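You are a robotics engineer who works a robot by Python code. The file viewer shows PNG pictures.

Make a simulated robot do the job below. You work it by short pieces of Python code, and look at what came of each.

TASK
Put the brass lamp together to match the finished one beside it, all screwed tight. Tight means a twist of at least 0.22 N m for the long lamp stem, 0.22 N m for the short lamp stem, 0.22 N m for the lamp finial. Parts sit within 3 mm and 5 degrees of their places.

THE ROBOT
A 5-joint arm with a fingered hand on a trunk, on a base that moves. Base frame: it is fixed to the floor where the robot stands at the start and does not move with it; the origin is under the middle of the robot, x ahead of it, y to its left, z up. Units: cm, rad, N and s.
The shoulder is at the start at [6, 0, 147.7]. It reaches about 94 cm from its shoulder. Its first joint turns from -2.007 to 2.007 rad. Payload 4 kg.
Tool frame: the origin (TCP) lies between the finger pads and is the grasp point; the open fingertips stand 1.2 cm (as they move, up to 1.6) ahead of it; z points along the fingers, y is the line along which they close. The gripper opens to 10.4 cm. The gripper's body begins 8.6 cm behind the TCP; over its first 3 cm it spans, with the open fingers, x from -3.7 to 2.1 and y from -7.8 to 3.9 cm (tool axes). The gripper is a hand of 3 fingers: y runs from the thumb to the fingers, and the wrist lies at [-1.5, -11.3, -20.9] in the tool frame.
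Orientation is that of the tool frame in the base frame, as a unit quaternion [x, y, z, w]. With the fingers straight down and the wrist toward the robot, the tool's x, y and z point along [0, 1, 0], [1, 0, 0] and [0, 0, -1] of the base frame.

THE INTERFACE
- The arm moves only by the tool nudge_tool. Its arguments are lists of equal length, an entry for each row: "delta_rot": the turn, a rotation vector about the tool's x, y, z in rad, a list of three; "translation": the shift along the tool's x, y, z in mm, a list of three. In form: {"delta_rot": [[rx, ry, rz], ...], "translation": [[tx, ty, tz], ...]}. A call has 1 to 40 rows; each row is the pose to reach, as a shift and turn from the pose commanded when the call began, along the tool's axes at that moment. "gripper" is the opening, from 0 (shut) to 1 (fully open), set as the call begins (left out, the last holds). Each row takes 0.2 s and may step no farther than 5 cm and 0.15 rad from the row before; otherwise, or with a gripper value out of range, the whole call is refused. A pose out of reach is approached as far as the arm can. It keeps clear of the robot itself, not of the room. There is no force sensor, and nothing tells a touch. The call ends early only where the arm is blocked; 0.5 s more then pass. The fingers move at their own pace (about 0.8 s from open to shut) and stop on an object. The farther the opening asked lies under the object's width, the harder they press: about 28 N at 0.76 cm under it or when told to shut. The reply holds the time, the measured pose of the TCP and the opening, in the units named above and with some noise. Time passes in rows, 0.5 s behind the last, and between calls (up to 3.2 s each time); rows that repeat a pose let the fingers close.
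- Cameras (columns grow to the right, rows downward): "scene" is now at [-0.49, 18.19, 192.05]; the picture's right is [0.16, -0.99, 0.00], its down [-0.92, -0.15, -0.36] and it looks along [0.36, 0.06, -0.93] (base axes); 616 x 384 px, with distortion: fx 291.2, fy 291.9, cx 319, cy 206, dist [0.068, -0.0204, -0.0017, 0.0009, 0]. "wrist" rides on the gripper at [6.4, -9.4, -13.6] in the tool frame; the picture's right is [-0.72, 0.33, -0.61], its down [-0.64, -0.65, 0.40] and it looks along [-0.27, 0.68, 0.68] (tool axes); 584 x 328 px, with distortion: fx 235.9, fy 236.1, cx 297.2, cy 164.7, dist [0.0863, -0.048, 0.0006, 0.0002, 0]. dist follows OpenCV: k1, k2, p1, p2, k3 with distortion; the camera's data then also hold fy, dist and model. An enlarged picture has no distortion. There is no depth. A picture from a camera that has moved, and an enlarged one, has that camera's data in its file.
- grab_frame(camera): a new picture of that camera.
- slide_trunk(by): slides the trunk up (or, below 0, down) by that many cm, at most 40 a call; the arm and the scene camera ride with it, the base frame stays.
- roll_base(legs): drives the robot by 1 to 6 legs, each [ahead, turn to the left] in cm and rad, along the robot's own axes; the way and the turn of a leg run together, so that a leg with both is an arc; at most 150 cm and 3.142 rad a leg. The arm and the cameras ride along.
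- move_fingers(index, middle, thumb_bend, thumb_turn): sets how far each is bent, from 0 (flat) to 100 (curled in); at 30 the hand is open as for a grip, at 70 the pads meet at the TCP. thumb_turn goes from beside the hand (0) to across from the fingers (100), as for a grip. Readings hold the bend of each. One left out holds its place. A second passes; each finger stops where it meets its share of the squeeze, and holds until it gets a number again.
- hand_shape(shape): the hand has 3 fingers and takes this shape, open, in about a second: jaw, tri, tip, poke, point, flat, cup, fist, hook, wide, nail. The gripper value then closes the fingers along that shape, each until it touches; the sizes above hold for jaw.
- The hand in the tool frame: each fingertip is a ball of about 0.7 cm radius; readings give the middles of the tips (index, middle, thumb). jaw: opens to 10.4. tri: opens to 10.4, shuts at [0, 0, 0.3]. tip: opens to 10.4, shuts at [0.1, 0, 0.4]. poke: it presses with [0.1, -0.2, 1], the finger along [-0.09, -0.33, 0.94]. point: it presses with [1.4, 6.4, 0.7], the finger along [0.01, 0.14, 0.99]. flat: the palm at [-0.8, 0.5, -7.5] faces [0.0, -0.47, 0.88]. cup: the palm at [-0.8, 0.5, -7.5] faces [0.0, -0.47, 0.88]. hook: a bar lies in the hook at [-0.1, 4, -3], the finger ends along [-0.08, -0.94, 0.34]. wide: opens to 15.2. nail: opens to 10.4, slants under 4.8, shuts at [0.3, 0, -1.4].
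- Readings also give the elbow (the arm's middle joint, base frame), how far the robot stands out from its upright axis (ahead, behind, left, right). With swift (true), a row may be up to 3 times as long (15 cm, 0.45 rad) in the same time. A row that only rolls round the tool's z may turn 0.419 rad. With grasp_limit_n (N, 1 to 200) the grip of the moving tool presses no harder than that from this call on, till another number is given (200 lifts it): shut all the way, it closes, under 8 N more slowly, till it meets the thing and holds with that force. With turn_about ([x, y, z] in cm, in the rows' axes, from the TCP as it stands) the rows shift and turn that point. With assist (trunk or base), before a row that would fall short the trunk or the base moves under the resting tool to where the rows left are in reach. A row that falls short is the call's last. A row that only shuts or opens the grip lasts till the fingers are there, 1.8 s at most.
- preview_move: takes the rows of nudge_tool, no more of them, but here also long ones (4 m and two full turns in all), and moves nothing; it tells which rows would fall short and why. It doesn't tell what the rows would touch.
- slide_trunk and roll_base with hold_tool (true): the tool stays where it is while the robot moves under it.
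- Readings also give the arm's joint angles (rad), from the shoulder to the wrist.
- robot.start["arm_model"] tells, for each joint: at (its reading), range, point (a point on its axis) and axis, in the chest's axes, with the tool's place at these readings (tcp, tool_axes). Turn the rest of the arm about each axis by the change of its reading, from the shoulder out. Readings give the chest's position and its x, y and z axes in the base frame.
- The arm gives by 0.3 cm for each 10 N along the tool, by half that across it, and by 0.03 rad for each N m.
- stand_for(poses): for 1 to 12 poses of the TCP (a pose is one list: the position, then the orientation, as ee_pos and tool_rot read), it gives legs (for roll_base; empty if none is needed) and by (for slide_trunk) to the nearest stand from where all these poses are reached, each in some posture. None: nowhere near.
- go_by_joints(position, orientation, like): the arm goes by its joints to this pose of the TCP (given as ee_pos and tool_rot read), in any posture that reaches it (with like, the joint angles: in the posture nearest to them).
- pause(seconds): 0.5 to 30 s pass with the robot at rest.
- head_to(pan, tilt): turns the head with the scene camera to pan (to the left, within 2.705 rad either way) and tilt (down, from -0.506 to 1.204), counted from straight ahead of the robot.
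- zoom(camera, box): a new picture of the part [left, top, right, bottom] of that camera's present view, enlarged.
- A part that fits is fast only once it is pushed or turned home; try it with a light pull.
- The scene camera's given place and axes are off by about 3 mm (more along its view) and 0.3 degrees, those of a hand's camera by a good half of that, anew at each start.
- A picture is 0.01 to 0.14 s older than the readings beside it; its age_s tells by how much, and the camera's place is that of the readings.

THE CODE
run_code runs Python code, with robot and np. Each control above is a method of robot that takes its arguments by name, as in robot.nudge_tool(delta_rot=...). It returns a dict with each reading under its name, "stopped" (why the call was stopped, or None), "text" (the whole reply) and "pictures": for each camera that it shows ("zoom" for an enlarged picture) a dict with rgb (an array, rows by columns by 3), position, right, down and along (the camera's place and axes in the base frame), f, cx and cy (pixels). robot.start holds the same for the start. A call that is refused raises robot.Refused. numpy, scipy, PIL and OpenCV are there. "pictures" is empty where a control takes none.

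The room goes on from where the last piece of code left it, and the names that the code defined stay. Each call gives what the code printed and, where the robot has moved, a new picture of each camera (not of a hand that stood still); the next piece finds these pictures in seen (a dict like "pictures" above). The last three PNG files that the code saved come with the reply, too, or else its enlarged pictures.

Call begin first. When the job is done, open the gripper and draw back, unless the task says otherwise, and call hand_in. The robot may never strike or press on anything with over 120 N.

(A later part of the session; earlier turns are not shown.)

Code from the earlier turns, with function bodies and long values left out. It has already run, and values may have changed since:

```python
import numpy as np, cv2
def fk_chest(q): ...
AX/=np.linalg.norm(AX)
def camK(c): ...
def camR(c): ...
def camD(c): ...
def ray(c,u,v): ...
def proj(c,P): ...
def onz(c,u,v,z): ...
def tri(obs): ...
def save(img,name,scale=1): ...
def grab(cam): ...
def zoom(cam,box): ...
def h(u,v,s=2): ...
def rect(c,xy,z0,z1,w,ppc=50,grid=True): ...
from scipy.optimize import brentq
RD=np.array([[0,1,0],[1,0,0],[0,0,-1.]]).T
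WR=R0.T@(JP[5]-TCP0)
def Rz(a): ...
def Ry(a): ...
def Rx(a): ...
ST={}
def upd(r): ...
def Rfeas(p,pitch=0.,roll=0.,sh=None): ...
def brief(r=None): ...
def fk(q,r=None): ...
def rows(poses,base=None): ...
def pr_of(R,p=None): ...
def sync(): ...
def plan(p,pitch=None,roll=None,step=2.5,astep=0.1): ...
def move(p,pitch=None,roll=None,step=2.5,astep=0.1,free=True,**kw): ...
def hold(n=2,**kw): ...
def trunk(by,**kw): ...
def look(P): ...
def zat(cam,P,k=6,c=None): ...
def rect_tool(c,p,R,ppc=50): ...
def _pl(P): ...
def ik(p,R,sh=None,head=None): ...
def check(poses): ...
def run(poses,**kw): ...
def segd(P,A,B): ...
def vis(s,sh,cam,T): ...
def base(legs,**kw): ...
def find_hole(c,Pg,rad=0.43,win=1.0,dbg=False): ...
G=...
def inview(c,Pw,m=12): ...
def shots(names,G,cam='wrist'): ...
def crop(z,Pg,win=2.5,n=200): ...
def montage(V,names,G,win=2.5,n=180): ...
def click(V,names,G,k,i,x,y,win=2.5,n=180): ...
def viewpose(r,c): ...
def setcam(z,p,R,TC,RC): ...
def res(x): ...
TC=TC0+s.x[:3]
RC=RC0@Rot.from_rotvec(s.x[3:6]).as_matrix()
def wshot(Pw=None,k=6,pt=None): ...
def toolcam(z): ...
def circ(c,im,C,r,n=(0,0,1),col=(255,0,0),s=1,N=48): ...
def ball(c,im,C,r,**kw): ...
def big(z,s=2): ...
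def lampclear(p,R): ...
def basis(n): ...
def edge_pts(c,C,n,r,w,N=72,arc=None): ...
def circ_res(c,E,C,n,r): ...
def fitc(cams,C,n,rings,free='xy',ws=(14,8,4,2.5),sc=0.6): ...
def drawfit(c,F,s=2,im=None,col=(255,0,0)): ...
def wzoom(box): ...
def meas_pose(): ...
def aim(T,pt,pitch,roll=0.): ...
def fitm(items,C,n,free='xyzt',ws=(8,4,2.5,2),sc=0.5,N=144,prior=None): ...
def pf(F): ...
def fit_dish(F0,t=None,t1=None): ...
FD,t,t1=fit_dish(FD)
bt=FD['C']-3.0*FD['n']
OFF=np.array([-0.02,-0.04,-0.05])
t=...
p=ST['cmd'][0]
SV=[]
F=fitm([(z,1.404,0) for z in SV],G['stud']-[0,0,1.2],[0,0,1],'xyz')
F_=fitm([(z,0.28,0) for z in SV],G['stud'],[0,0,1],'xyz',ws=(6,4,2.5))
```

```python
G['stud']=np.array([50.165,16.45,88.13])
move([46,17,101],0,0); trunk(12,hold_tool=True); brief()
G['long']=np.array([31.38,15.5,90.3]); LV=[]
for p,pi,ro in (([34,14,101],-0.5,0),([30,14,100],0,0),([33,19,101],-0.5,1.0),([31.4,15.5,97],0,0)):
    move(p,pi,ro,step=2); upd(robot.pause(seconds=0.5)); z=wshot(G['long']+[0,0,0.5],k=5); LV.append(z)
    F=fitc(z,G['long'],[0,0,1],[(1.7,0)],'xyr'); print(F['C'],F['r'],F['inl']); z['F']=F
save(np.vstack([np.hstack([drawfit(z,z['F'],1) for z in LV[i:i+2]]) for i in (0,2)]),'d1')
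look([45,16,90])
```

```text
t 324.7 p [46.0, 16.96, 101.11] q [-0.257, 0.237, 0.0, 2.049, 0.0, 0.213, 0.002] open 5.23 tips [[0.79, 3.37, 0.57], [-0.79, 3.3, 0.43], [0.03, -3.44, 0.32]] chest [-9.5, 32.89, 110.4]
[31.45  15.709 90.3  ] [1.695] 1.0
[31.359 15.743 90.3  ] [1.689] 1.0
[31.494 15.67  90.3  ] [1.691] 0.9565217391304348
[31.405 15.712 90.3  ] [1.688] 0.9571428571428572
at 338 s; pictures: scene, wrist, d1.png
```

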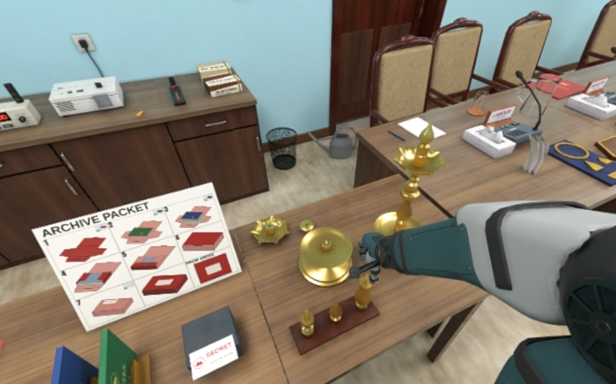

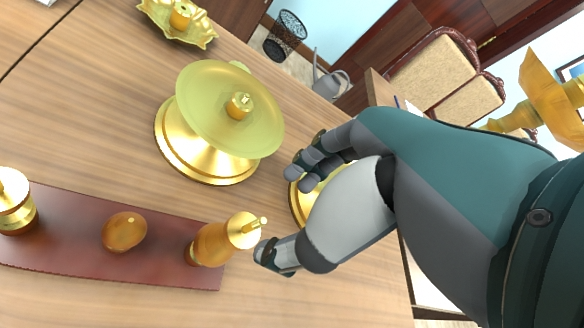

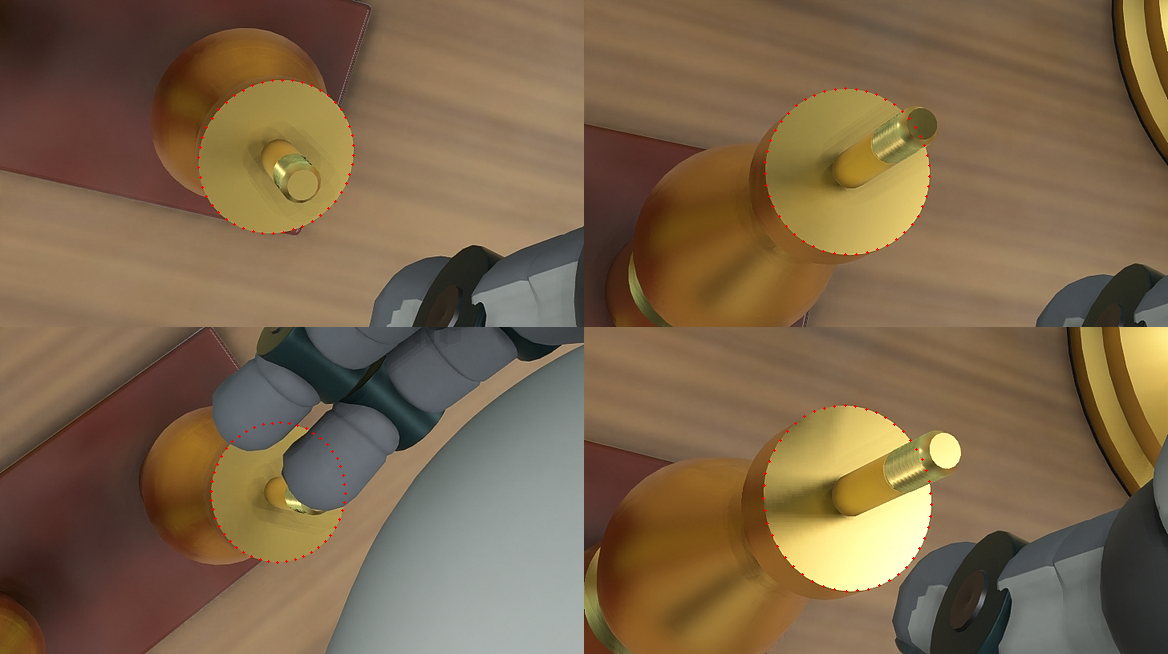

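```python
z=LV[3]; C=z['F']['C']
for r_,o in ((1.69,-0.8),(1.69,-1.0),(0.27,3.4)):
    F=fitm([(z,r_,o,(0.2,1) if o<0 else (-1,1))],C,[0,0,1],'z',ws=(6,4,2)); print(r_,o,F['C'][2]-C[2]+o,F['inl'])
move([29,17,97.5],0.35,0); upd(robot.pause(seconds=0.5)); move([25,18,95],0.35,0); upd(robot.pause(seconds=0.5))
z=wshot(G['long']-[0,0,5],k=1.7); z6=wshot(G['long']-[0,0,0.5],k=6)
F=fitm([(z6,1.69,0)],[31.42,15.71,90.3],[0,0,1],'xy'); pf(F)
save(np.hstack([rect(z,F['C'],75,95,3.5),np.vstack([rect(z6,F['C'],86,92,3.5,100),np.zeros((400,700,3),np.uint8)])]),'d1')
```

```text
1.69 -0.8 -0.9809904021444027 [47]
1.69 -1.0 -0.9808667590443889 [47]
0.27 3.4 3.419388179417234 [58]
Traceback (most recent call last):
  File "code40", line 5, in <module>
    move([29,17,97.5],0.35,0); upd(robot.pause(seconds=0.5)); move([25,18,95],0.35,0); upd(robot.pause(seconds=0.5))
    ~~~~^^^^^^^^^^^^^^^^^^^^^
RuntimeError: row 0 unreachable [30.867 15.988 97.05 ] {'q': array([-0.124, -0.048,  0.   ,  2.608,  0.   , -0.151,  0.01 ]), 'E': array([ -2.426,  28.969, 144.485]), 'W': array([ 18.248,  19.857, 116.907]), 'ok': False, 'off': np.float64(1.12598514605498e-05)}
at 338 s; pictures: none, as the robot has not moved
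```

```python
G['long']=np.array([31.42,15.71,90.28]); CT=np.array([-0.03,-0.06,0.33])
p=aim(G['long']-[0,0,0.49],CT,0)
move(p+[0,0,3],0,0,step=1.2); move(p,0,0,step=0.7,free=False); upd(robot.pause(seconds=0.5))
def fit_long(C0=(-0.03,-0.06,-0.16),n0=(0,0,-1),free='xyzt',ws=(12,8,4,2.5,2),hs=3.42):
    t=toolcam(wshot(pt=[0,0,-1.0],k=4.5))
    return fitm([(t,1.69,0),(t,1.69,-0.98,(0.3,1)),(t,0.27,hs)],C0,n0,free,ws=ws),t
F,t=fit_long(free='xyz'); pf(F); brief()
tw=toolcam(wshot(pt=[0,0,5],k=2)); im=big(tw); 
for r_,o in ((1.7,-13.1),(1.7,-10.45),(2.4,-7.1)): circ(tw,im,F['C']+F['n']*o,r_,F['n'],s=2)
save(np.vstack([drawfit(t,F),im]),'d1')
```

```text
C [-0.067  0.032 -0.004] n [ 0.  0. -1.] inl [135, 52, 22]
t 341.0 p [31.36, 15.68, 90.3] q [-0.12, 0.209, 0.0, 2.559, 0.0, -0.271, -0.003] open 5.23 tips [[0.79, 3.37, 0.57], [-0.79, 3.3, 0.43], [0.03, -3.44, 0.32]] chest [-9.51, 32.89, 110.4]
at 341 s; pictures: scene, wrist, d1.png
```

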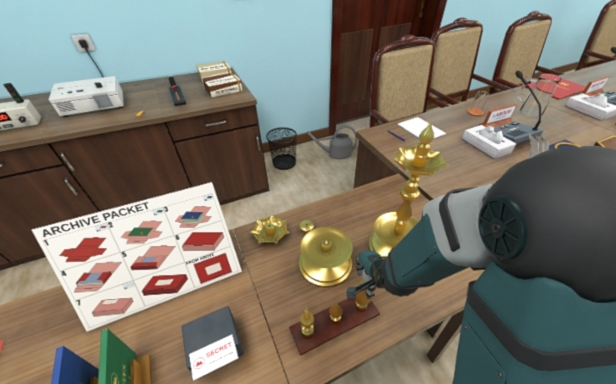

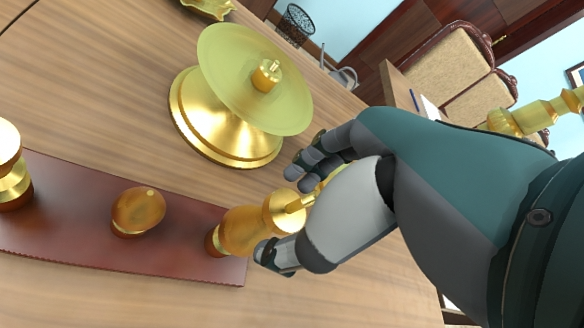

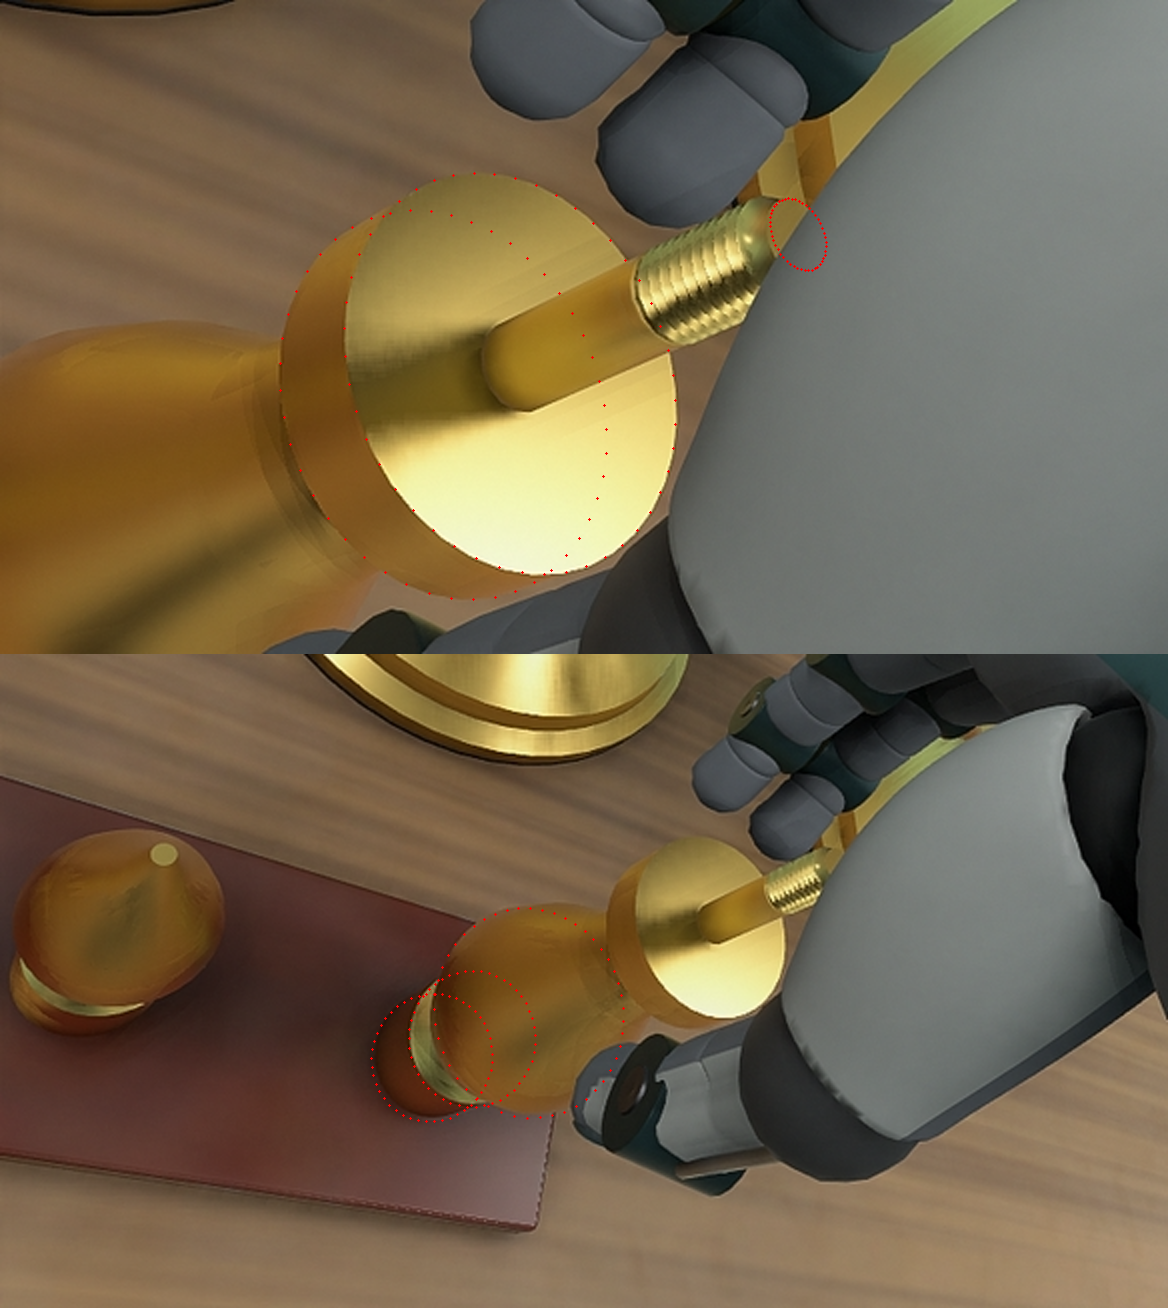

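```python
move(ST['cmd'][0]+[0,0,5],0,0,step=1,free=False); trunk(-6); brief()
def center(F,Cwant,pitch=0,roll=0):
    p,R=ST['cmd']; move(p+R@(F['C']-np.array(Cwant)),pitch,roll,step=0.4,free=False); upd(robot.pause(seconds=0.5))
```

```text
t 344.2 p [31.49, 15.63, 89.05] q [-0.119, 0.044, 0.0, 2.538, 0.0, -0.084, -0.007] open 5.23 tips [[0.79, 3.37, 0.57], [-0.79, 3.3, 0.43], [0.03, -3.44, 0.32]] chest [-9.63, 33.02, 104.45]
at 344 s; pictures: scene, wrist
```

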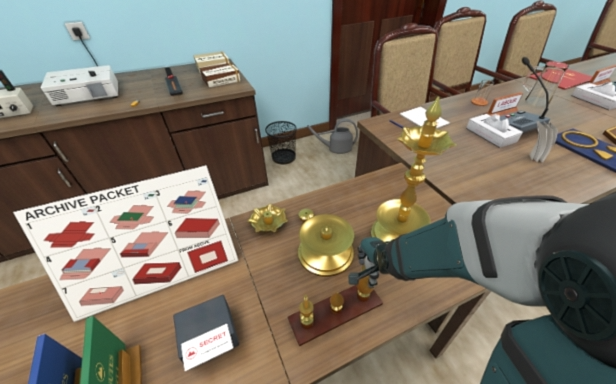

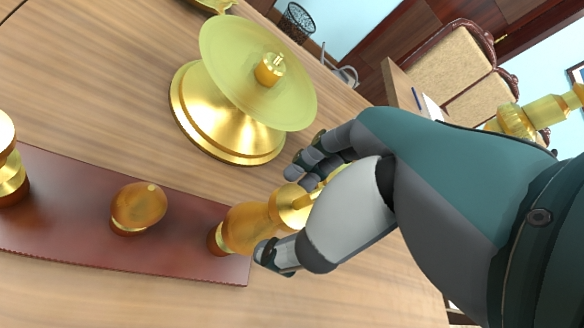

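```python
def fit_long(C0=(-0.03,-0.06,-0.16),n0=(0,0,-1),free='xyz',ws=(14,8,4,2.5,2)):
    t=toolcam(wshot(pt=np.array(C0)+[0,0,-0.3],k=4.5))
    return fitm([(t,1.692,0),(t,1.692,-0.98,(0.3,1))],C0,n0,free,ws=ws),t
move(aim(G['long']-[0,0,0.49],CT,0),0,0,step=0.6); upd(robot.pause(seconds=0.5))
CW=np.array([-0.03,-0.08,-0.16])
F,t=fit_long(); pf(F); print(meas_pose()[0])
center(F,CW); F,t=fit_long(); pf(F); print(meas_pose()[0])
hold(6,gripper=0.38); F,t=fit_long(); pf(F); brief()
hold(10,gripper=0,grasp_limit_n=6); F,t=fit_long(); pf(F); brief()
hold(6,gripper=0,grasp_limit_n=18); F,t=fit_long(); pf(F); brief()
tw=toolcam(wshot(pt=[0,0,5],k=2)); im=big(tw); 
for r_,o in ((1.7,-13.1),(1.7,-10.45),(2.4,-7.1)): circ(tw,im,F['C']+F['n']*o,r_,F['n'],s=2)
save(im,'d1')
```

```text
C [-0.133  0.041 -0.071] n [ 0.  0. -1.] inl [133, 52]
[31.413 15.795 90.165]
C [-0.036 -0.044 -0.076] n [ 0.  0. -1.] inl [137, 54]
[31.438 15.707 90.173]
C [-0.035 -0.049 -0.082] n [ 0.  0. -1.] inl [111, 41]
t 348.8 p [31.43, 15.71, 90.28] q [-0.12, 0.012, 0.0, 2.531, 0.0, -0.047, -0.005] open 4.03 tips [[0.82, 2.73, 0.48], [-0.8, 2.69, 0.36], [-0.06, -2.77, 0.32]] chest [-9.64, 33.03, 104.46]
C [-0.03  -0.077 -0.151] n [ 0.  0. -1.] inl [96, 36]
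t 351.4 p [31.44, 15.65, 90.14] q [-0.12, 0.016, 0.0, 2.531, 0.0, -0.049, -0.005] open 2.85 tips [[0.81, 2.0, 0.28], [-0.82, 1.99, 0.37], [-0.01, -2.2, 0.3]] chest [-9.64, 33.03, 104.46]
C [-0.034 -0.066 -0.171] n [ 0.  0. -1.] inl [84, 32]
t 352.7 p [31.43, 15.67, 90.13] q [-0.12, 0.016, 0.0, 2.531, 0.0, -0.049, -0.005] open 2.66 tips [[0.91, 1.91, 0.38], [-0.82, 1.99, 0.37], [0.02, -2.2, 0.33]] chest [-9.64, 33.03, 104.46]
at 353 s; pictures: scene, wrist, d1.png
```

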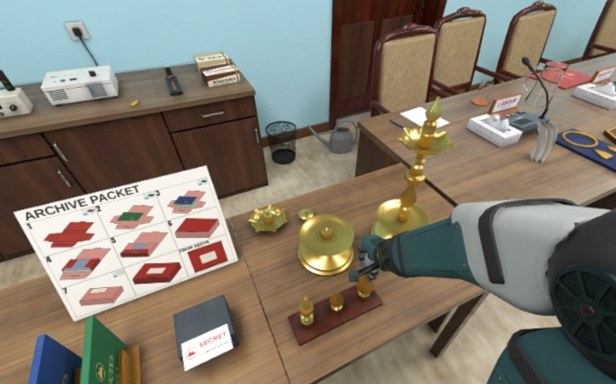

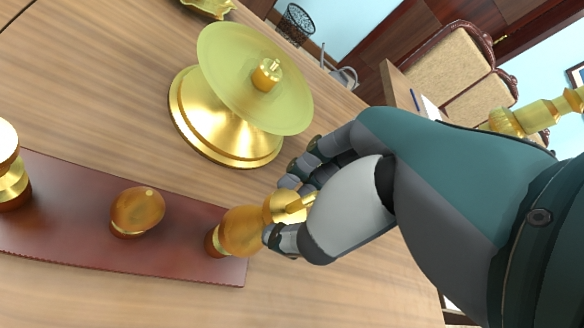

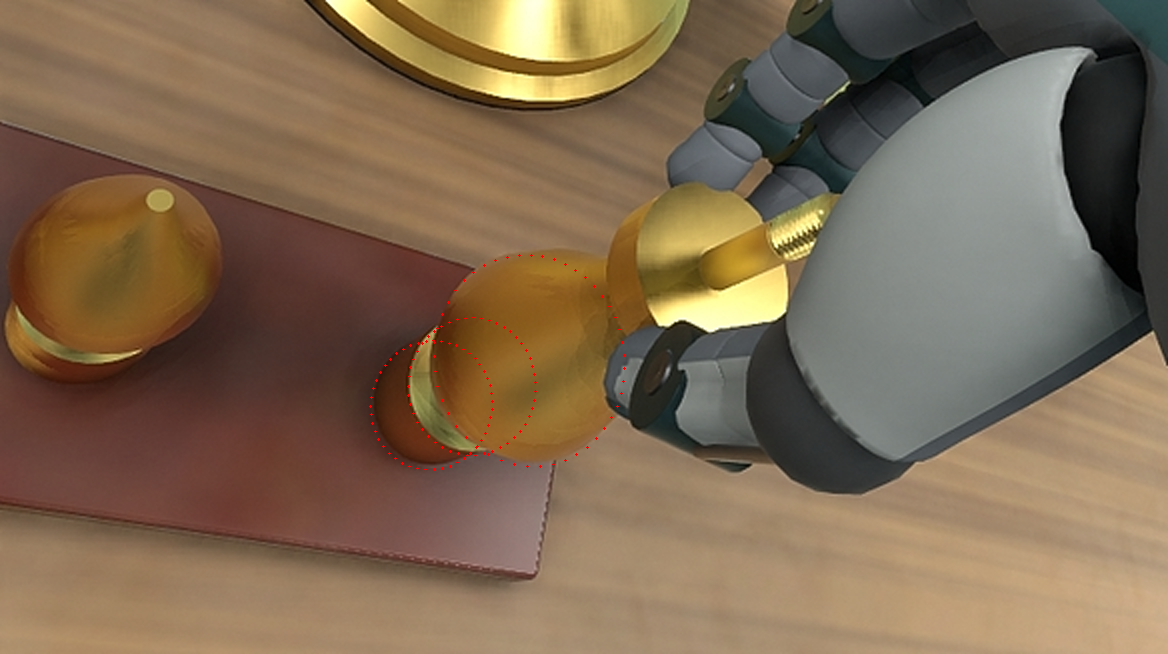

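```python
pm,Rm=meas_pose(); nv=Rm.T@[0,0,1.]; print(nv)
tb=toolcam(wshot(pt=F['C']+nv*-11.5,k=6))
Fa=fitm([(tb,1.692,-10.45,(0.3,1))],F['C'],nv,'xy',ws=(8,4,2)); pf(Fa)
Fb=fitm([(tb,1.692,-13.1,(0.3,1))],F['C'],nv,'xy',ws=(8,4,2)); pf(Fb)
im0=drawfit(tb,Fb,1,drawfit(tb,Fa,1))
p=ST['cmd'][0].copy()
move(p+[0,0,1.0],0,0,step=0.3,free=False); upd(robot.pause(seconds=0.5)); F,t=fit_long(); pf(F)
move(p+[0,0,3.0],0,0,step=0.5,free=False); upd(robot.pause(seconds=0.5)); F,t=fit_long(); pf(F); brief()
tb=toolcam(wshot(pt=F['C']+nv*-11.5,k=6)); s=zat('scene',[31.4,15.7,80],6)
save(np.vstack([np.hstack([im0,tb['rgb']]),np.hstack([s['rgb'][:328,:584],t['rgb']])]),'d1')
```

```text
[-0.003 -0.002 -1.   ]
C [-0.054 -0.015 -0.171] n [-0.003 -0.002 -1.   ] inl [58]
C [-0.075  0.047 -0.171] n [-0.003 -0.002 -1.   ] inl [45]
C [-0.064 -0.019 -0.093] n [ 0.  0. -1.] inl [86, 34]
C [-0.079  0.004 -0.075] n [ 0.  0. -1.] inl [76, 27]
t 356.1 p [31.6, 15.74, 93.03] q [-0.12, -0.07, 0.0, 2.503, 0.0, 0.065, -0.003] open 2.62 tips [[0.91, 1.91, 0.38], [-0.82, 1.99, 0.37], [0.02, -2.2, 0.33]] chest [-9.61, 33.02, 104.46]
Traceback (most recent call last):
  File "code44", line 11, in <module>
    save(np.vstack([np.hstack([im0,tb['rgb']]),np.hstack([s['rgb'][:328,:584],t['rgb']])]),'d1')
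                                               ~~~~~~~~~^^^^^^^^^^^^^^^^^^^^^^^^^^^^^^^^
ValueError: all the input array dimensions except for the concatenation axis must match exactly, but along dimension 0, the array at index 0 has size 328 and the array at index 1 has size 327
at 356 s; pictures: scene, wrist, 600_zoom.png, 602_zoom.png, 604_zoom.png
```

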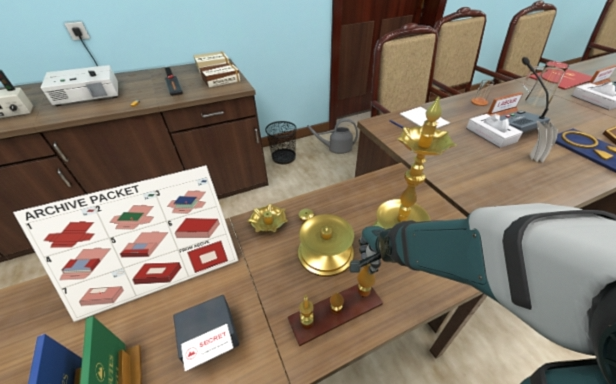

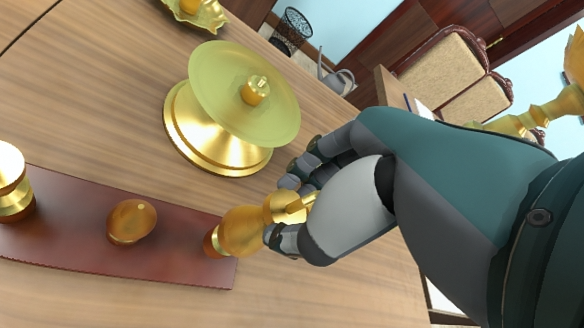

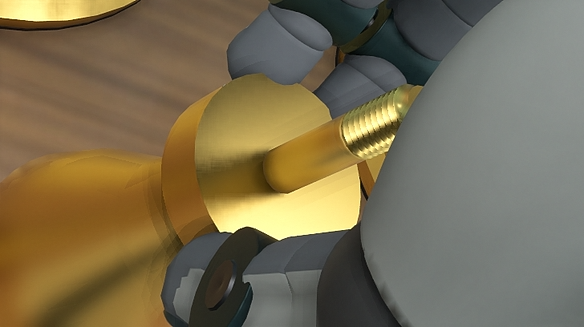

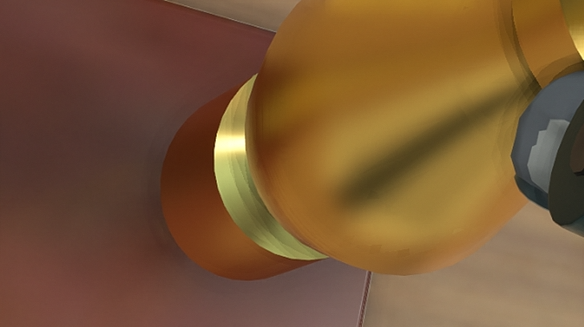

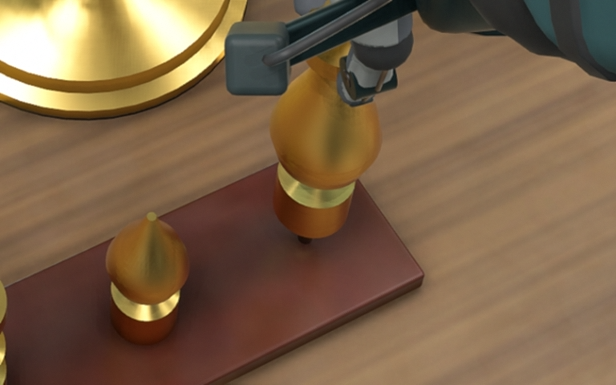

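```python
def mosaic(ims,cols=2,name='d1'):
    ims=[i['rgb'] if isinstance(i,dict) else i for i in ims]; H=max(i.shape[0] for i in ims); W=max(i.shape[1] for i in ims)
    out=np.zeros((H*((len(ims)+cols-1)//cols),W*cols,3),np.uint8)
    for k,i in enumerate(ims): out[H*(k//cols):H*(k//cols)+i.shape[0],W*(k%cols):W*(k%cols)+i.shape[1]]=i
    save(out,name)
move(p+[0,0,5.5],0,0,step=0.7,free=False); move([36,15.9,103],0,0,step=1.0,free=False); move([50.17,16.45,102.8],0,0,step=1.0,free=False); upd(robot.pause(seconds=1))
def fit_stem(F0,L=13.1,hc=2.65,rb=1.692):
    t=toolcam(wshot(pt=F0['C']+[0,0,-0.3],k=4.5)); tb=toolcam(wshot(pt=F0['C']-F0['n']*(L-0.5),k=5))
    F=fitm([(t,1.692,0),(t,1.692,-0.98,(0.3,1)),(tb,rb,-(L-hc),(0.3,1)),(tb,rb,-L,(0.3,1))],F0['C'],F0['n'],ws=(12,8,4,2.5,2)); F['b']=F['C']-L*F['n']
    return F,t,tb
F,t,tb=fit_stem(F); pf(F); pm,Rm=meas_pose(); print('axis',Rm@F['n'],'foot-stud',pm+Rm@F['b']-G['stud'])
s=zat('scene',G['stud'],6)
im=drawfit(tb,F,1); circ(tb,im,Rm.T@(G['stud']-[0,0.06,1.2]-pm),1.404,Rm.T@[0,0,1.],col=(0,0,255))
mosaic([im,drawfit(t,F,1),s])
```

```text
C [-0.066 -0.053 -0.071] n [ 0.    -0.003 -1.   ] inl [76, 32, 49, 43]
axis [-0.005  0.001  1.   ] foot-stud [-0.026  0.133  1.705]
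at 364 s; pictures: scene, wrist, d1.png
```

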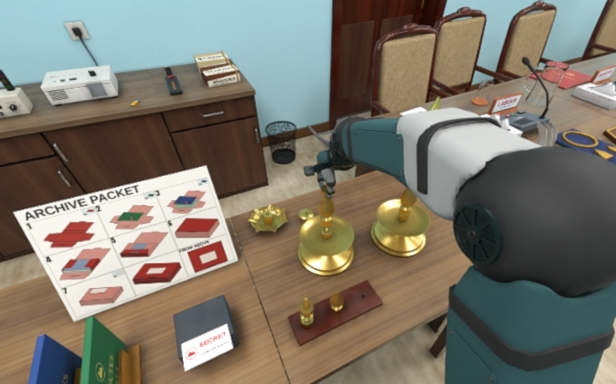

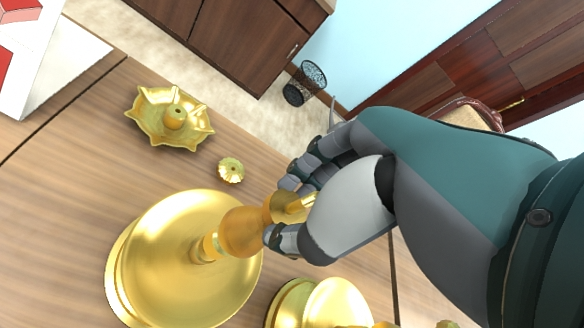

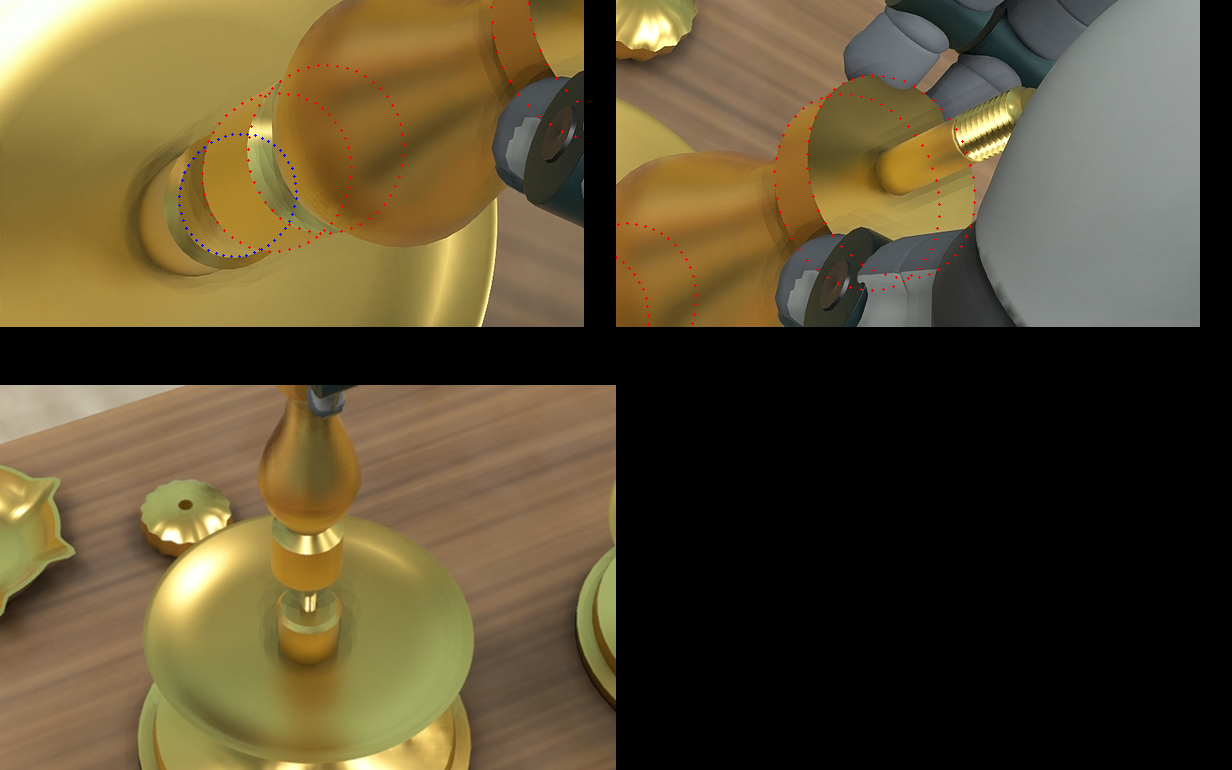

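```python
HUB=np.array([50.16,16.39,86.93])
def servo(pt,T,pitch=0,roll=0,n=2,gain=0.8,step=0.4):
    for i in range(n):
        pm,Rm=meas_pose(); e=np.array(T)-(pm+Rm@pt)
        move(ST['cmd'][0]+e*(1 if i==0 else gain),pitch,roll,step=step,free=False); upd(robot.pause(seconds=0.5))
    pm,Rm=meas_pose(); return pm+Rm@pt-T
print(servo(F['b'],G['stud']+[0,0,0.35]))
F,t,tb=fit_stem(F); pf(F); pm,Rm=meas_pose(); print('axis',Rm@F['n'],'foot-stud',pm+Rm@F['b']-G['stud'])
w=setcam(tb,pm,Rm,TC,RC); Fh=fitm([(w,1.404,0,(0.35,1)),(w,1.6,-0.22,(0.3,1))],HUB,[0,0,1],'xy',ws=(6,4,2)); pf(Fh)
s=zat('scene',G['stud'],6); SREF=s
mosaic([drawfit(w,Fh,2,drawfit(tb,F,2),col=(0,0,255))[100:560,200:800],big(s,3)[350:810,620:1220]])
```

```text
[-0.006 -0.055 -0.014]
C [-0.064 -0.047 -0.053] n [-0.015  0.004 -1.   ] inl [81, 28, 58, 17]
axis [-0.002 -0.013  1.   ] foot-stud [-0.037  0.157  0.319]
C [50.126 16.443 86.93 ] n [0. 0. 1.] inl [8, 50]
at 368 s; pictures: scene, wrist, d1.png
```

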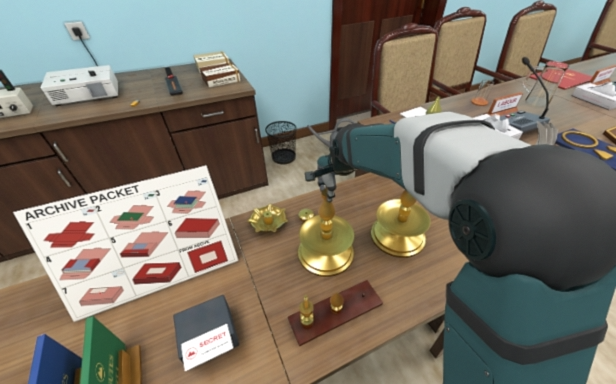

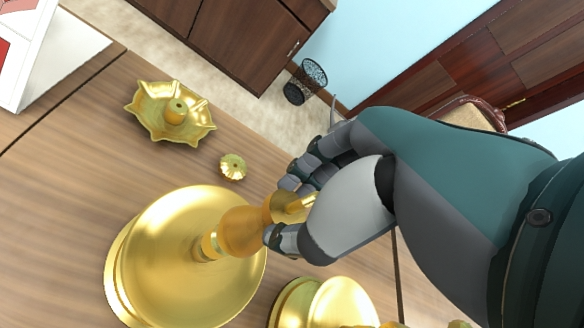

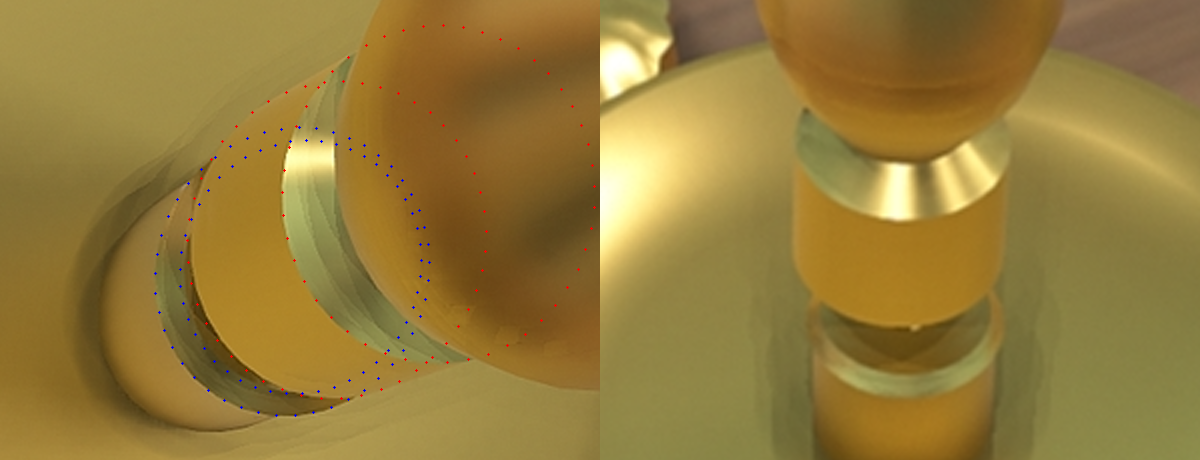

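```python
def sfit(s,C,rings,free='xy'): return fitm([(s,)+g for g in rings],C,[0,0,1],free,ws=(5,3,2,1.5))
def szoom(Pw,ref=None):
    z=zoom('scene',SBOX); 
    for k in('position','right','down','along'): z[k]=SCAM[k]
    return z
c=grab('scene'); u,v=proj(c,G['stud']+[0,0,3]); SBOX=[u-51.3,v-32,u+51.3,v+32]; SCAM=dict(c)
s=szoom(0); Fh=sfit(s,HUB+[0.4,0,0],[(1.6,-0.22,(0.2,1)),(1.404,0,(0.2,1))]); pf(Fh)
Fs=sfit(s,Fh['C']+[0,0.1,1.55],[(1.692,2.65,(0.1,1)),(1.692,0,(0.1,1))]); pf(Fs)
mosaic([drawfit(s,Fs,3,drawfit(s,Fh,3),col=(0,0,255))[350:900,620:1220]],1)
```

```text
C [50.438 16.307 86.93 ] n [0. 0. 1.] inl [27, 44]
C [50.594 16.42  88.48 ] n [0. 0. 1.] inl [44, 9]
at 368 s; pictures: d1.png
```

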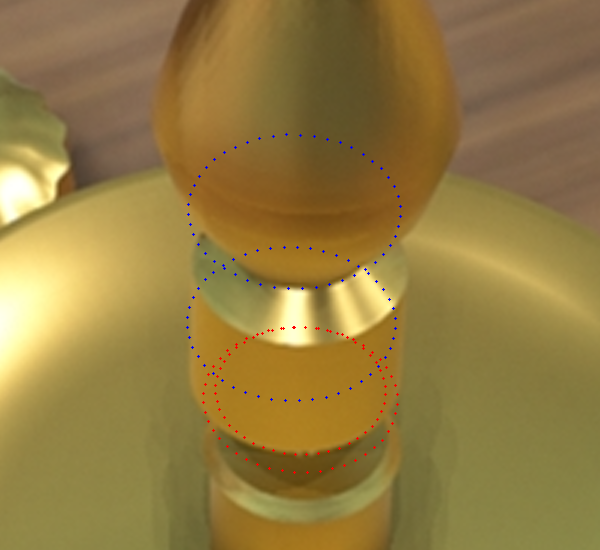

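```python
g0=onz(s,*h(620+301,350+521,3),HUB[2]-0.22); d=g0-s['position']; d[2]=0; g0=g0+d/np.linalg.norm(d)*1.6; g0[2]=HUB[2]; print(g0)
Fh=sfit(s,g0,[(1.6,-0.22,(0.2,1)),(1.404,0,(0.2,1))]); pf(Fh)
Fs=sfit(s,Fh['C']+[0,0.1,1.55],[(1.692,2.65,(0.1,1)),(1.692,0,(0.1,1))]); pf(Fs)
Fs1=sfit(s,Fs['C'],[(1.692,2.65,(0.1,1))]); Fs2=sfit(s,Fs['C'],[(1.692,0,(0.1,1))]); pf(Fs1); pf(Fs2)
mosaic([drawfit(s,Fs,3,drawfit(s,Fh,3),col=(0,0,255))[500:900,720:1120]],1)
```

```text
[49.517 16.796 86.93 ]
C [49.556 16.786 86.93 ] n [0. 0. 1.] inl [54, 62]
C [49.564 16.932 88.48 ] n [0. 0. 1.] inl [67, 65]
C [49.509 16.94  88.48 ] n [0. 0. 1.] inl [67]
C [49.612 16.926 88.48 ] n [0. 0. 1.] inl [67]
at 368 s; pictures: d1.png
```

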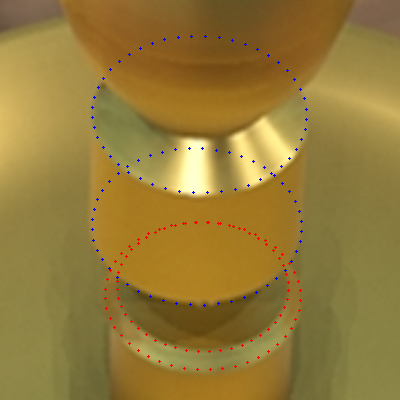

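```python
SH=Fh['C'].copy(); SA0=SH+[0,0.06,0]
def gap(g0,rb=1.692,hc=2.58,A=None):
    A=SA0 if A is None else A
    s=szoom(0); F=sfit(s,A+[0,0,g0],[(rb,hc,(0.1,1)),(rb,0,(0.1,1))],'yz'); return F['C'][2]-A[2],F['C'][1]-A[1],F['inl'],s
move(ST['cmd'][0]+[-0.02,-0.09,0],0,0,free=False); upd(robot.pause(seconds=0.5))
g=1.55; p=ST['cmd'][0].copy(); F0=F
for dz in (0,0.2,0.4,0.6,0.8,1.0,1.2,1.4):
    move(p-[0,0,dz],0,0,step=0.2,free=False); upd(robot.pause(seconds=0.5))
    g,dy,inl,s=gap(g-0.1); F,t,tb=fit_stem(F); pm,Rm=meas_pose()
    print(dz,'gap %.2f dy %.2f'%(g,dy),inl,'C',F['C'],'n',F['n'],'meas-cmd',pm-ST['cmd'][0])
    if g>1.55-dz+0.22: print('resist'); break
mosaic([big(s,3)[400:900,720:1120],tb])
```

```text
0 gap 1.57 dy -0.09 [65, 64] C [-0.065 -0.042 -0.045] n [-0.014  0.004 -1.   ] meas-cmd [0.02  0.166 0.048]
0.2 gap 1.42 dy -0.05 [67, 67] C [-0.069 -0.038 -0.038] n [-0.014  0.005 -1.   ] meas-cmd [-0.047  0.224  0.178]
0.4 gap 1.12 dy -0.09 [67, 67] C [-0.07  -0.033 -0.031] n [-0.013  0.006 -1.   ] meas-cmd [-0.084  0.19   0.141]
0.6 gap 0.96 dy -0.08 [67, 65] C [-0.023 -0.051 -0.031] n [-0.017  0.002 -1.   ] meas-cmd [-0.074  0.131  0.157]
0.8 gap 0.81 dy -0.04 [66, 65] C [-0.022 -0.048 -0.026] n [-0.015  0.003 -1.   ] meas-cmd [-0.069  0.161  0.148]
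1.0 gap 0.57 dy -0.04 [67, 57] C [ 0.051 -0.073 -0.023] n [-0.002 -0.002 -1.   ] meas-cmd [-0.007  0.235  0.092]
1.2 gap 0.59 dy -0.02 [66, 60] C [ 0.056 -0.092 -0.064] n [-0.001 -0.001 -1.   ] meas-cmd [-0.049  0.245  0.253]
resist
at 377 s; pictures: scene, wrist, d1.png
```

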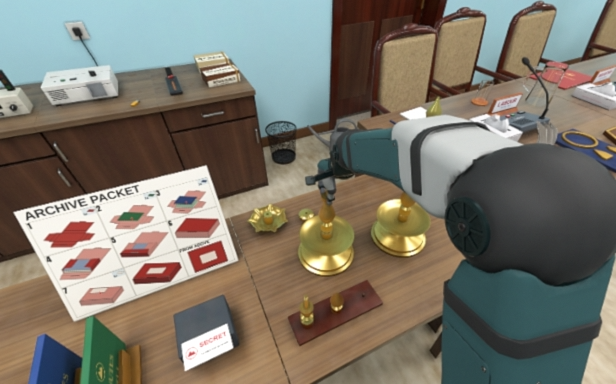

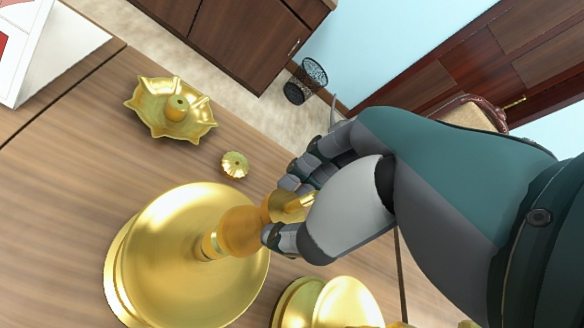

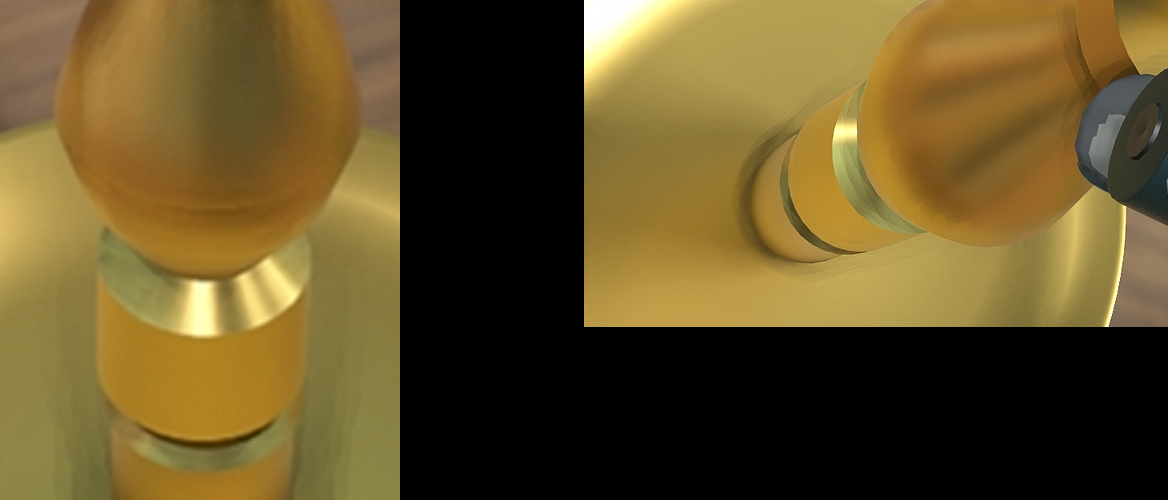

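```python
lib10=r'''
def spose(A,phi,ct):
    """closing line level at azimuth phi from the radial; tool point ct on the world point A"""
    A=np.array(A,float); sh=ST['sh']; y0=np.arctan2(A[1]-sh[1],A[0]-sh[0])
    def mk(g):
        R=Rz(y0+phi)@RD@Ry(g); return A-R@ct,R
    def f(g):
        p,R=mk(g); W=p+R@WR-sh; a=R@AX; return (W[0]*a[1]-W[1]*a[0])/np.hypot(W[0],W[1])
    return mk(brentq(f,-1.2,1.2))
def sweep(A,f0,f1,ct,dphi=0.09,A1=None,extra=1,**kw):
    n=int(max(1,np.ceil(abs(f1-f0)/dphi))); A=np.array(A,float); A1=A if A1 is None else np.array(A1,float)
    ps=[spose(A+(A1-A)*t,f0+(f1-f0)*t,ct) for t in np.linspace(0,1,n+1)[1:]]
    return run(ps+[ps[-1]]*extra,**kw)
'''
open('lib10.py','w').write(lib10); exec(lib10)
pm,Rm=meas_pose(); print('collar world',pm+Rm@F['C'],'axis',Rm@F['n'])
CTs=F['C']-0.42*F['n']; print(CTs)
p,R=ST['cmd']; A=p+R@CTs; print(A)
y0=np.arctan2(A[1]-ST['sh'][1],A[0]-ST['sh'][0]); ph0=np.arctan2(R[1,1],R[0,1])-y0; print(ph0)
for f in (ph0,0.38,-0.38):
    pp,RR=spose(A,f,CTs); print(f,pp,RR.T@[0,0,1.],ik(pp,RR)['q'],ik(pp,RR)['off'])
hold(3,grasp_limit_n=12,gripper=0)
sweep(A,ph0,-0.38,CTs,dphi=0.05); upd(robot.pause(seconds=0.5)); brief()
g,dy,inl,s=gap(0.58); print(g,dy,inl)
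pm,Rm=meas_pose(); nv=Rm.T@[0,0,1.]; F,t,tb=fit_stem(dict(C=CTs+0.42*nv,n=nv)); pf(F); print('collar world',pm+Rm@F['C'],'axis',Rm@F['n'],'meas-cmd',pm-ST['cmd'][0])
mosaic([drawfit(t,F,1),drawfit(tb,F,1),s])
```

```text
collar world [ 50.057  16.502 100.496] axis [-0.005  0.002  1.   ]
[ 0.056 -0.091  0.356]
[50.107 16.258 99.823]
-0.027711214274926566
-0.027711214274926566 [ 50.179  16.179 100.179] [-0.  0. -1.] [-0.264  0.271  0.     1.841  0.     0.384 -0.   ] 4.6217027586957436e-18
0.38 [ 50.19   16.321 100.179] [-0.296  0.    -0.955] [-0.299  0.252  0.     1.883  0.     0.304 -0.475] -1.7320274700256212e-13
-0.38 [ 50.095  16.087 100.152] [ 0.256  0.    -0.967] [-0.239  0.241  0.     1.918  0.     0.294  0.414] -1.5354341310317875e-15
t 380.0 p [50.15, 16.19, 100.44] q [-0.241, 0.23, 0.0, 1.922, 0.0, 0.298, 0.41] open 2.53 tips [[0.77, 1.84, 0.39], [-0.82, 1.94, 0.38], [-0.05, -2.21, 0.36]] chest [-9.42, 32.95, 104.45]
0.5699557995328632 -0.035880803000395645 [65, 56]
C [ 0.13  -0.136 -0.009] n [ 0.253 -0.001 -0.967] inl [87, 28, 37, 48]
collar world [ 50.152  16.417 100.454] axis [-0.007  0.003  1.   ] meas-cmd [0.096 0.151 0.261]
at 380 s; pictures: scene, wrist, d1.png
```

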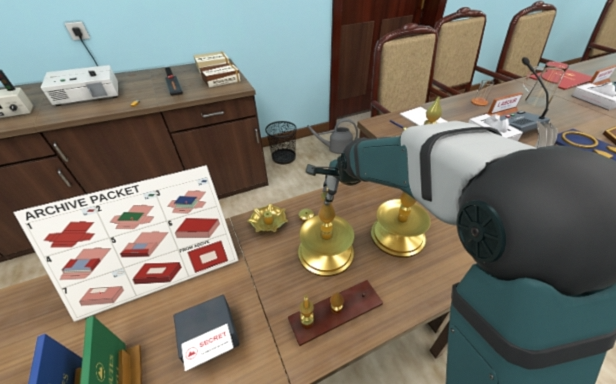

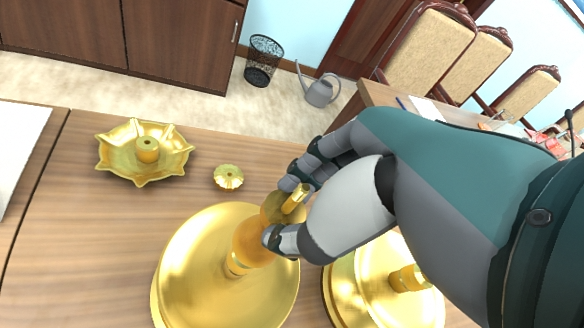

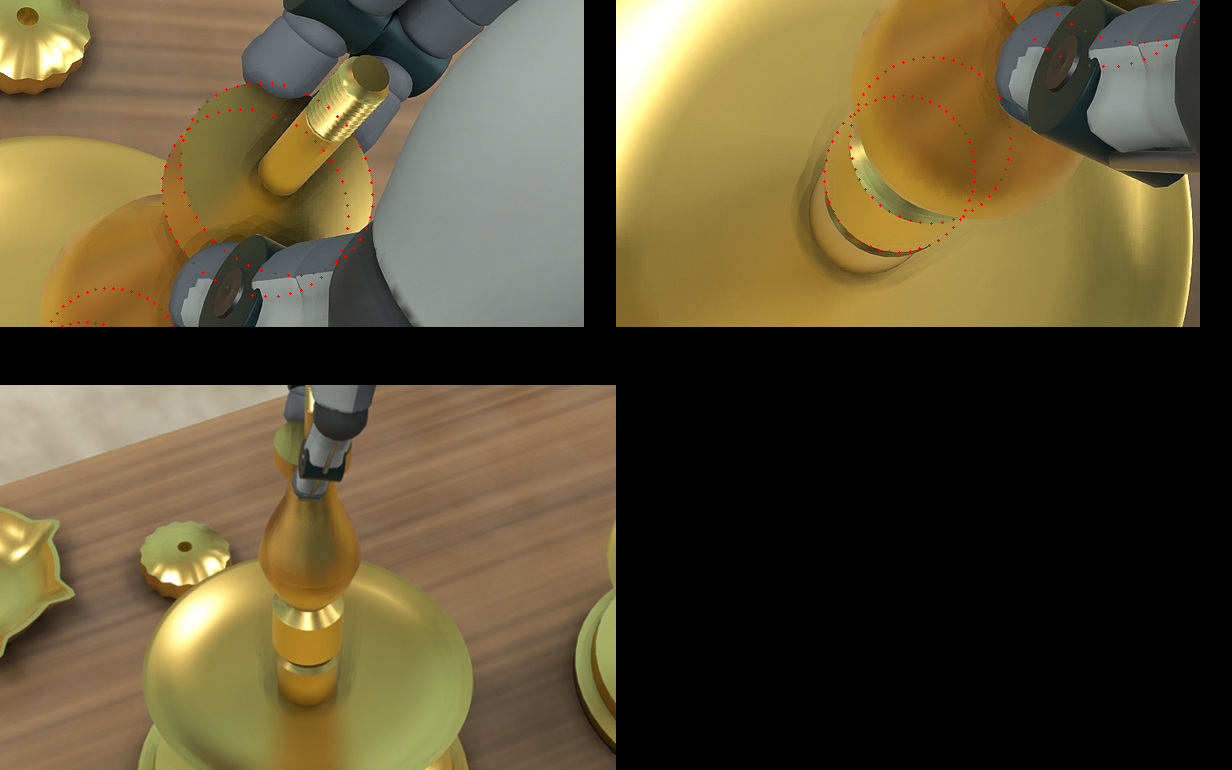

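```python
A[2]+=0.1
hold(6,gripper=0.37); upd(robot.pause(seconds=1.0)); brief()
g,dy,inl,s=gap(0.58); print(g,dy,inl)
def obs_collar(Cw=None,free='xyzt'):
    pm,Rm=meas_pose(); nv=Rm.T@[0,0,1.]; C0=Rm.T@(Cw-pm)
    t=toolcam(wshot(pt=C0+[0,0,-0.3],k=4.5)); F=fitm([(t,1.692,0),(t,1.692,-0.98,(0.3,1))],C0,nv,'xyz',ws=(12,8,4,2.5,2))
    F['w']=pm+Rm@F['C']; F['cmdw']=ST['cmd'][0]+ST['cmd'][1]@F['C']; return F,t
pm,Rm=meas_pose(); nv=Rm.T@[0,0,1.]; F,t,tb=fit_stem(dict(C=CTs+0.42*nv,n=nv)); pf(F); print('collar world',pm+Rm@F['C'],'axis',Rm@F['n'],'meas-cmd',pm-ST['cmd'][0])
mosaic([drawfit(t,F,1),s])
```

```text
t 383.0 p [50.07, 16.26, 100.35] q [-0.241, 0.23, 0.0, 1.925, 0.0, 0.295, 0.41] open 3.82 tips [[0.81, 2.67, 0.46], [-0.81, 2.68, 0.39], [-0.01, -2.76, 0.28]] chest [-9.45, 32.9, 104.45]
0.5945033759256404 0.013166496616694445 [67, 60]
C [ 0.278 -0.027 -0.166] n [ 0.254 -0.003 -0.967] inl [117, 30, 36, 43]
collar world [ 50.15   16.478 100.547] axis [-0.004  0.003  1.   ] meas-cmd [-0.054  0.191  0.163]
at 383 s; pictures: scene, wrist, d1.png
```

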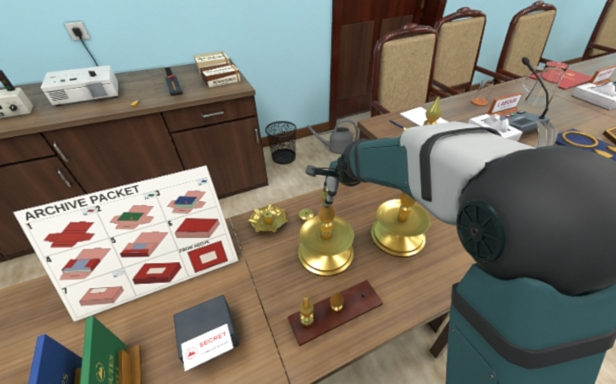

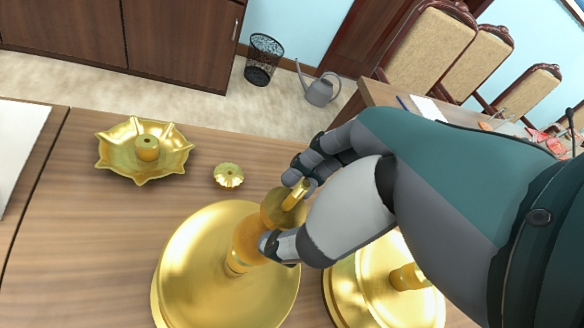

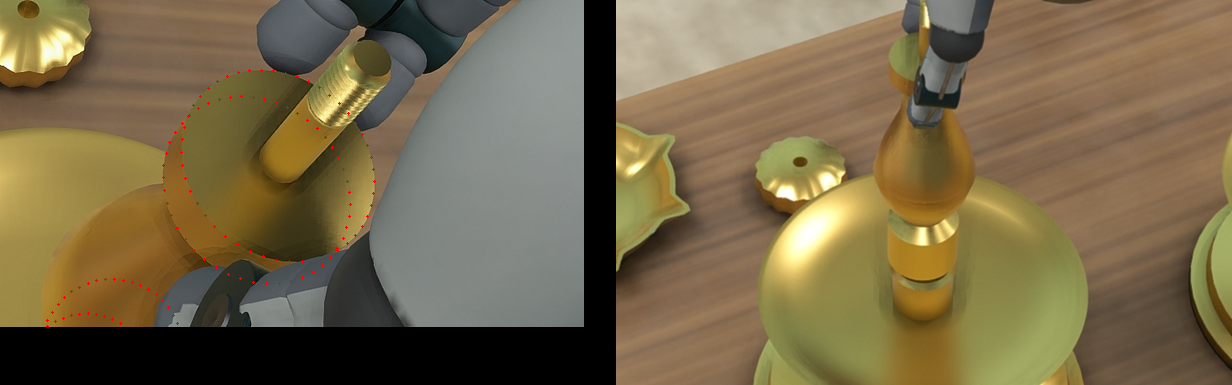

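```python
CT=np.array([-0.02,-0.07,0.33]); CWld=np.array([50.15,16.46,100.5])
A=ST['cmd'][0]+ST['cmd'][1]@F['C']-[0,0,0.49]; print(A)
hold(3,gripper=0.42)
f=-0.38
for f1 in (-0.4,0,0.42,0,-0.42,0.42):
    sweep(A,f,f1,CT); f=f1; upd(robot.pause(seconds=0.5)); Fc,t=obs_collar(CWld); print(f,'tool',Fc['C'],'world',Fc['w'],'cmd',Fc['cmdw'],Fc['inl'])
mosaic([drawfit(t,Fc,1)],1)
```

```text
[50.206 16.286 99.894]
-0.4 tool [ 0.117 -0.027 -0.108] world [ 50.16   16.474 100.479] cmd [ 50.248  16.269 100.353] [123, 31]
0 tool [-0.098 -0.08  -0.117] world [ 50.146  16.488 100.457] cmd [ 50.179  16.22  100.343] [109, 35]
0.42 tool [-0.137 -0.149 -0.009] world [ 50.094  16.495 100.462] cmd [ 50.128  16.272 100.252] [105, 45]
0 tool [-0.049 -0.037 -0.063] world [ 50.142  16.535 100.499] cmd [ 50.233  16.257 100.287] [110, 37]
-0.42 tool [ 0.081 -0.043 -0.109] world [ 50.143  16.513 100.483] cmd [ 50.208  16.245 100.343] [116, 31]
0.42 tool [-0.202 -0.145 -0.115] world [ 50.115  16.502 100.463] cmd [ 50.137  16.246 100.374] [97, 46]
at 397 s; pictures: scene, wrist, d1.png
```

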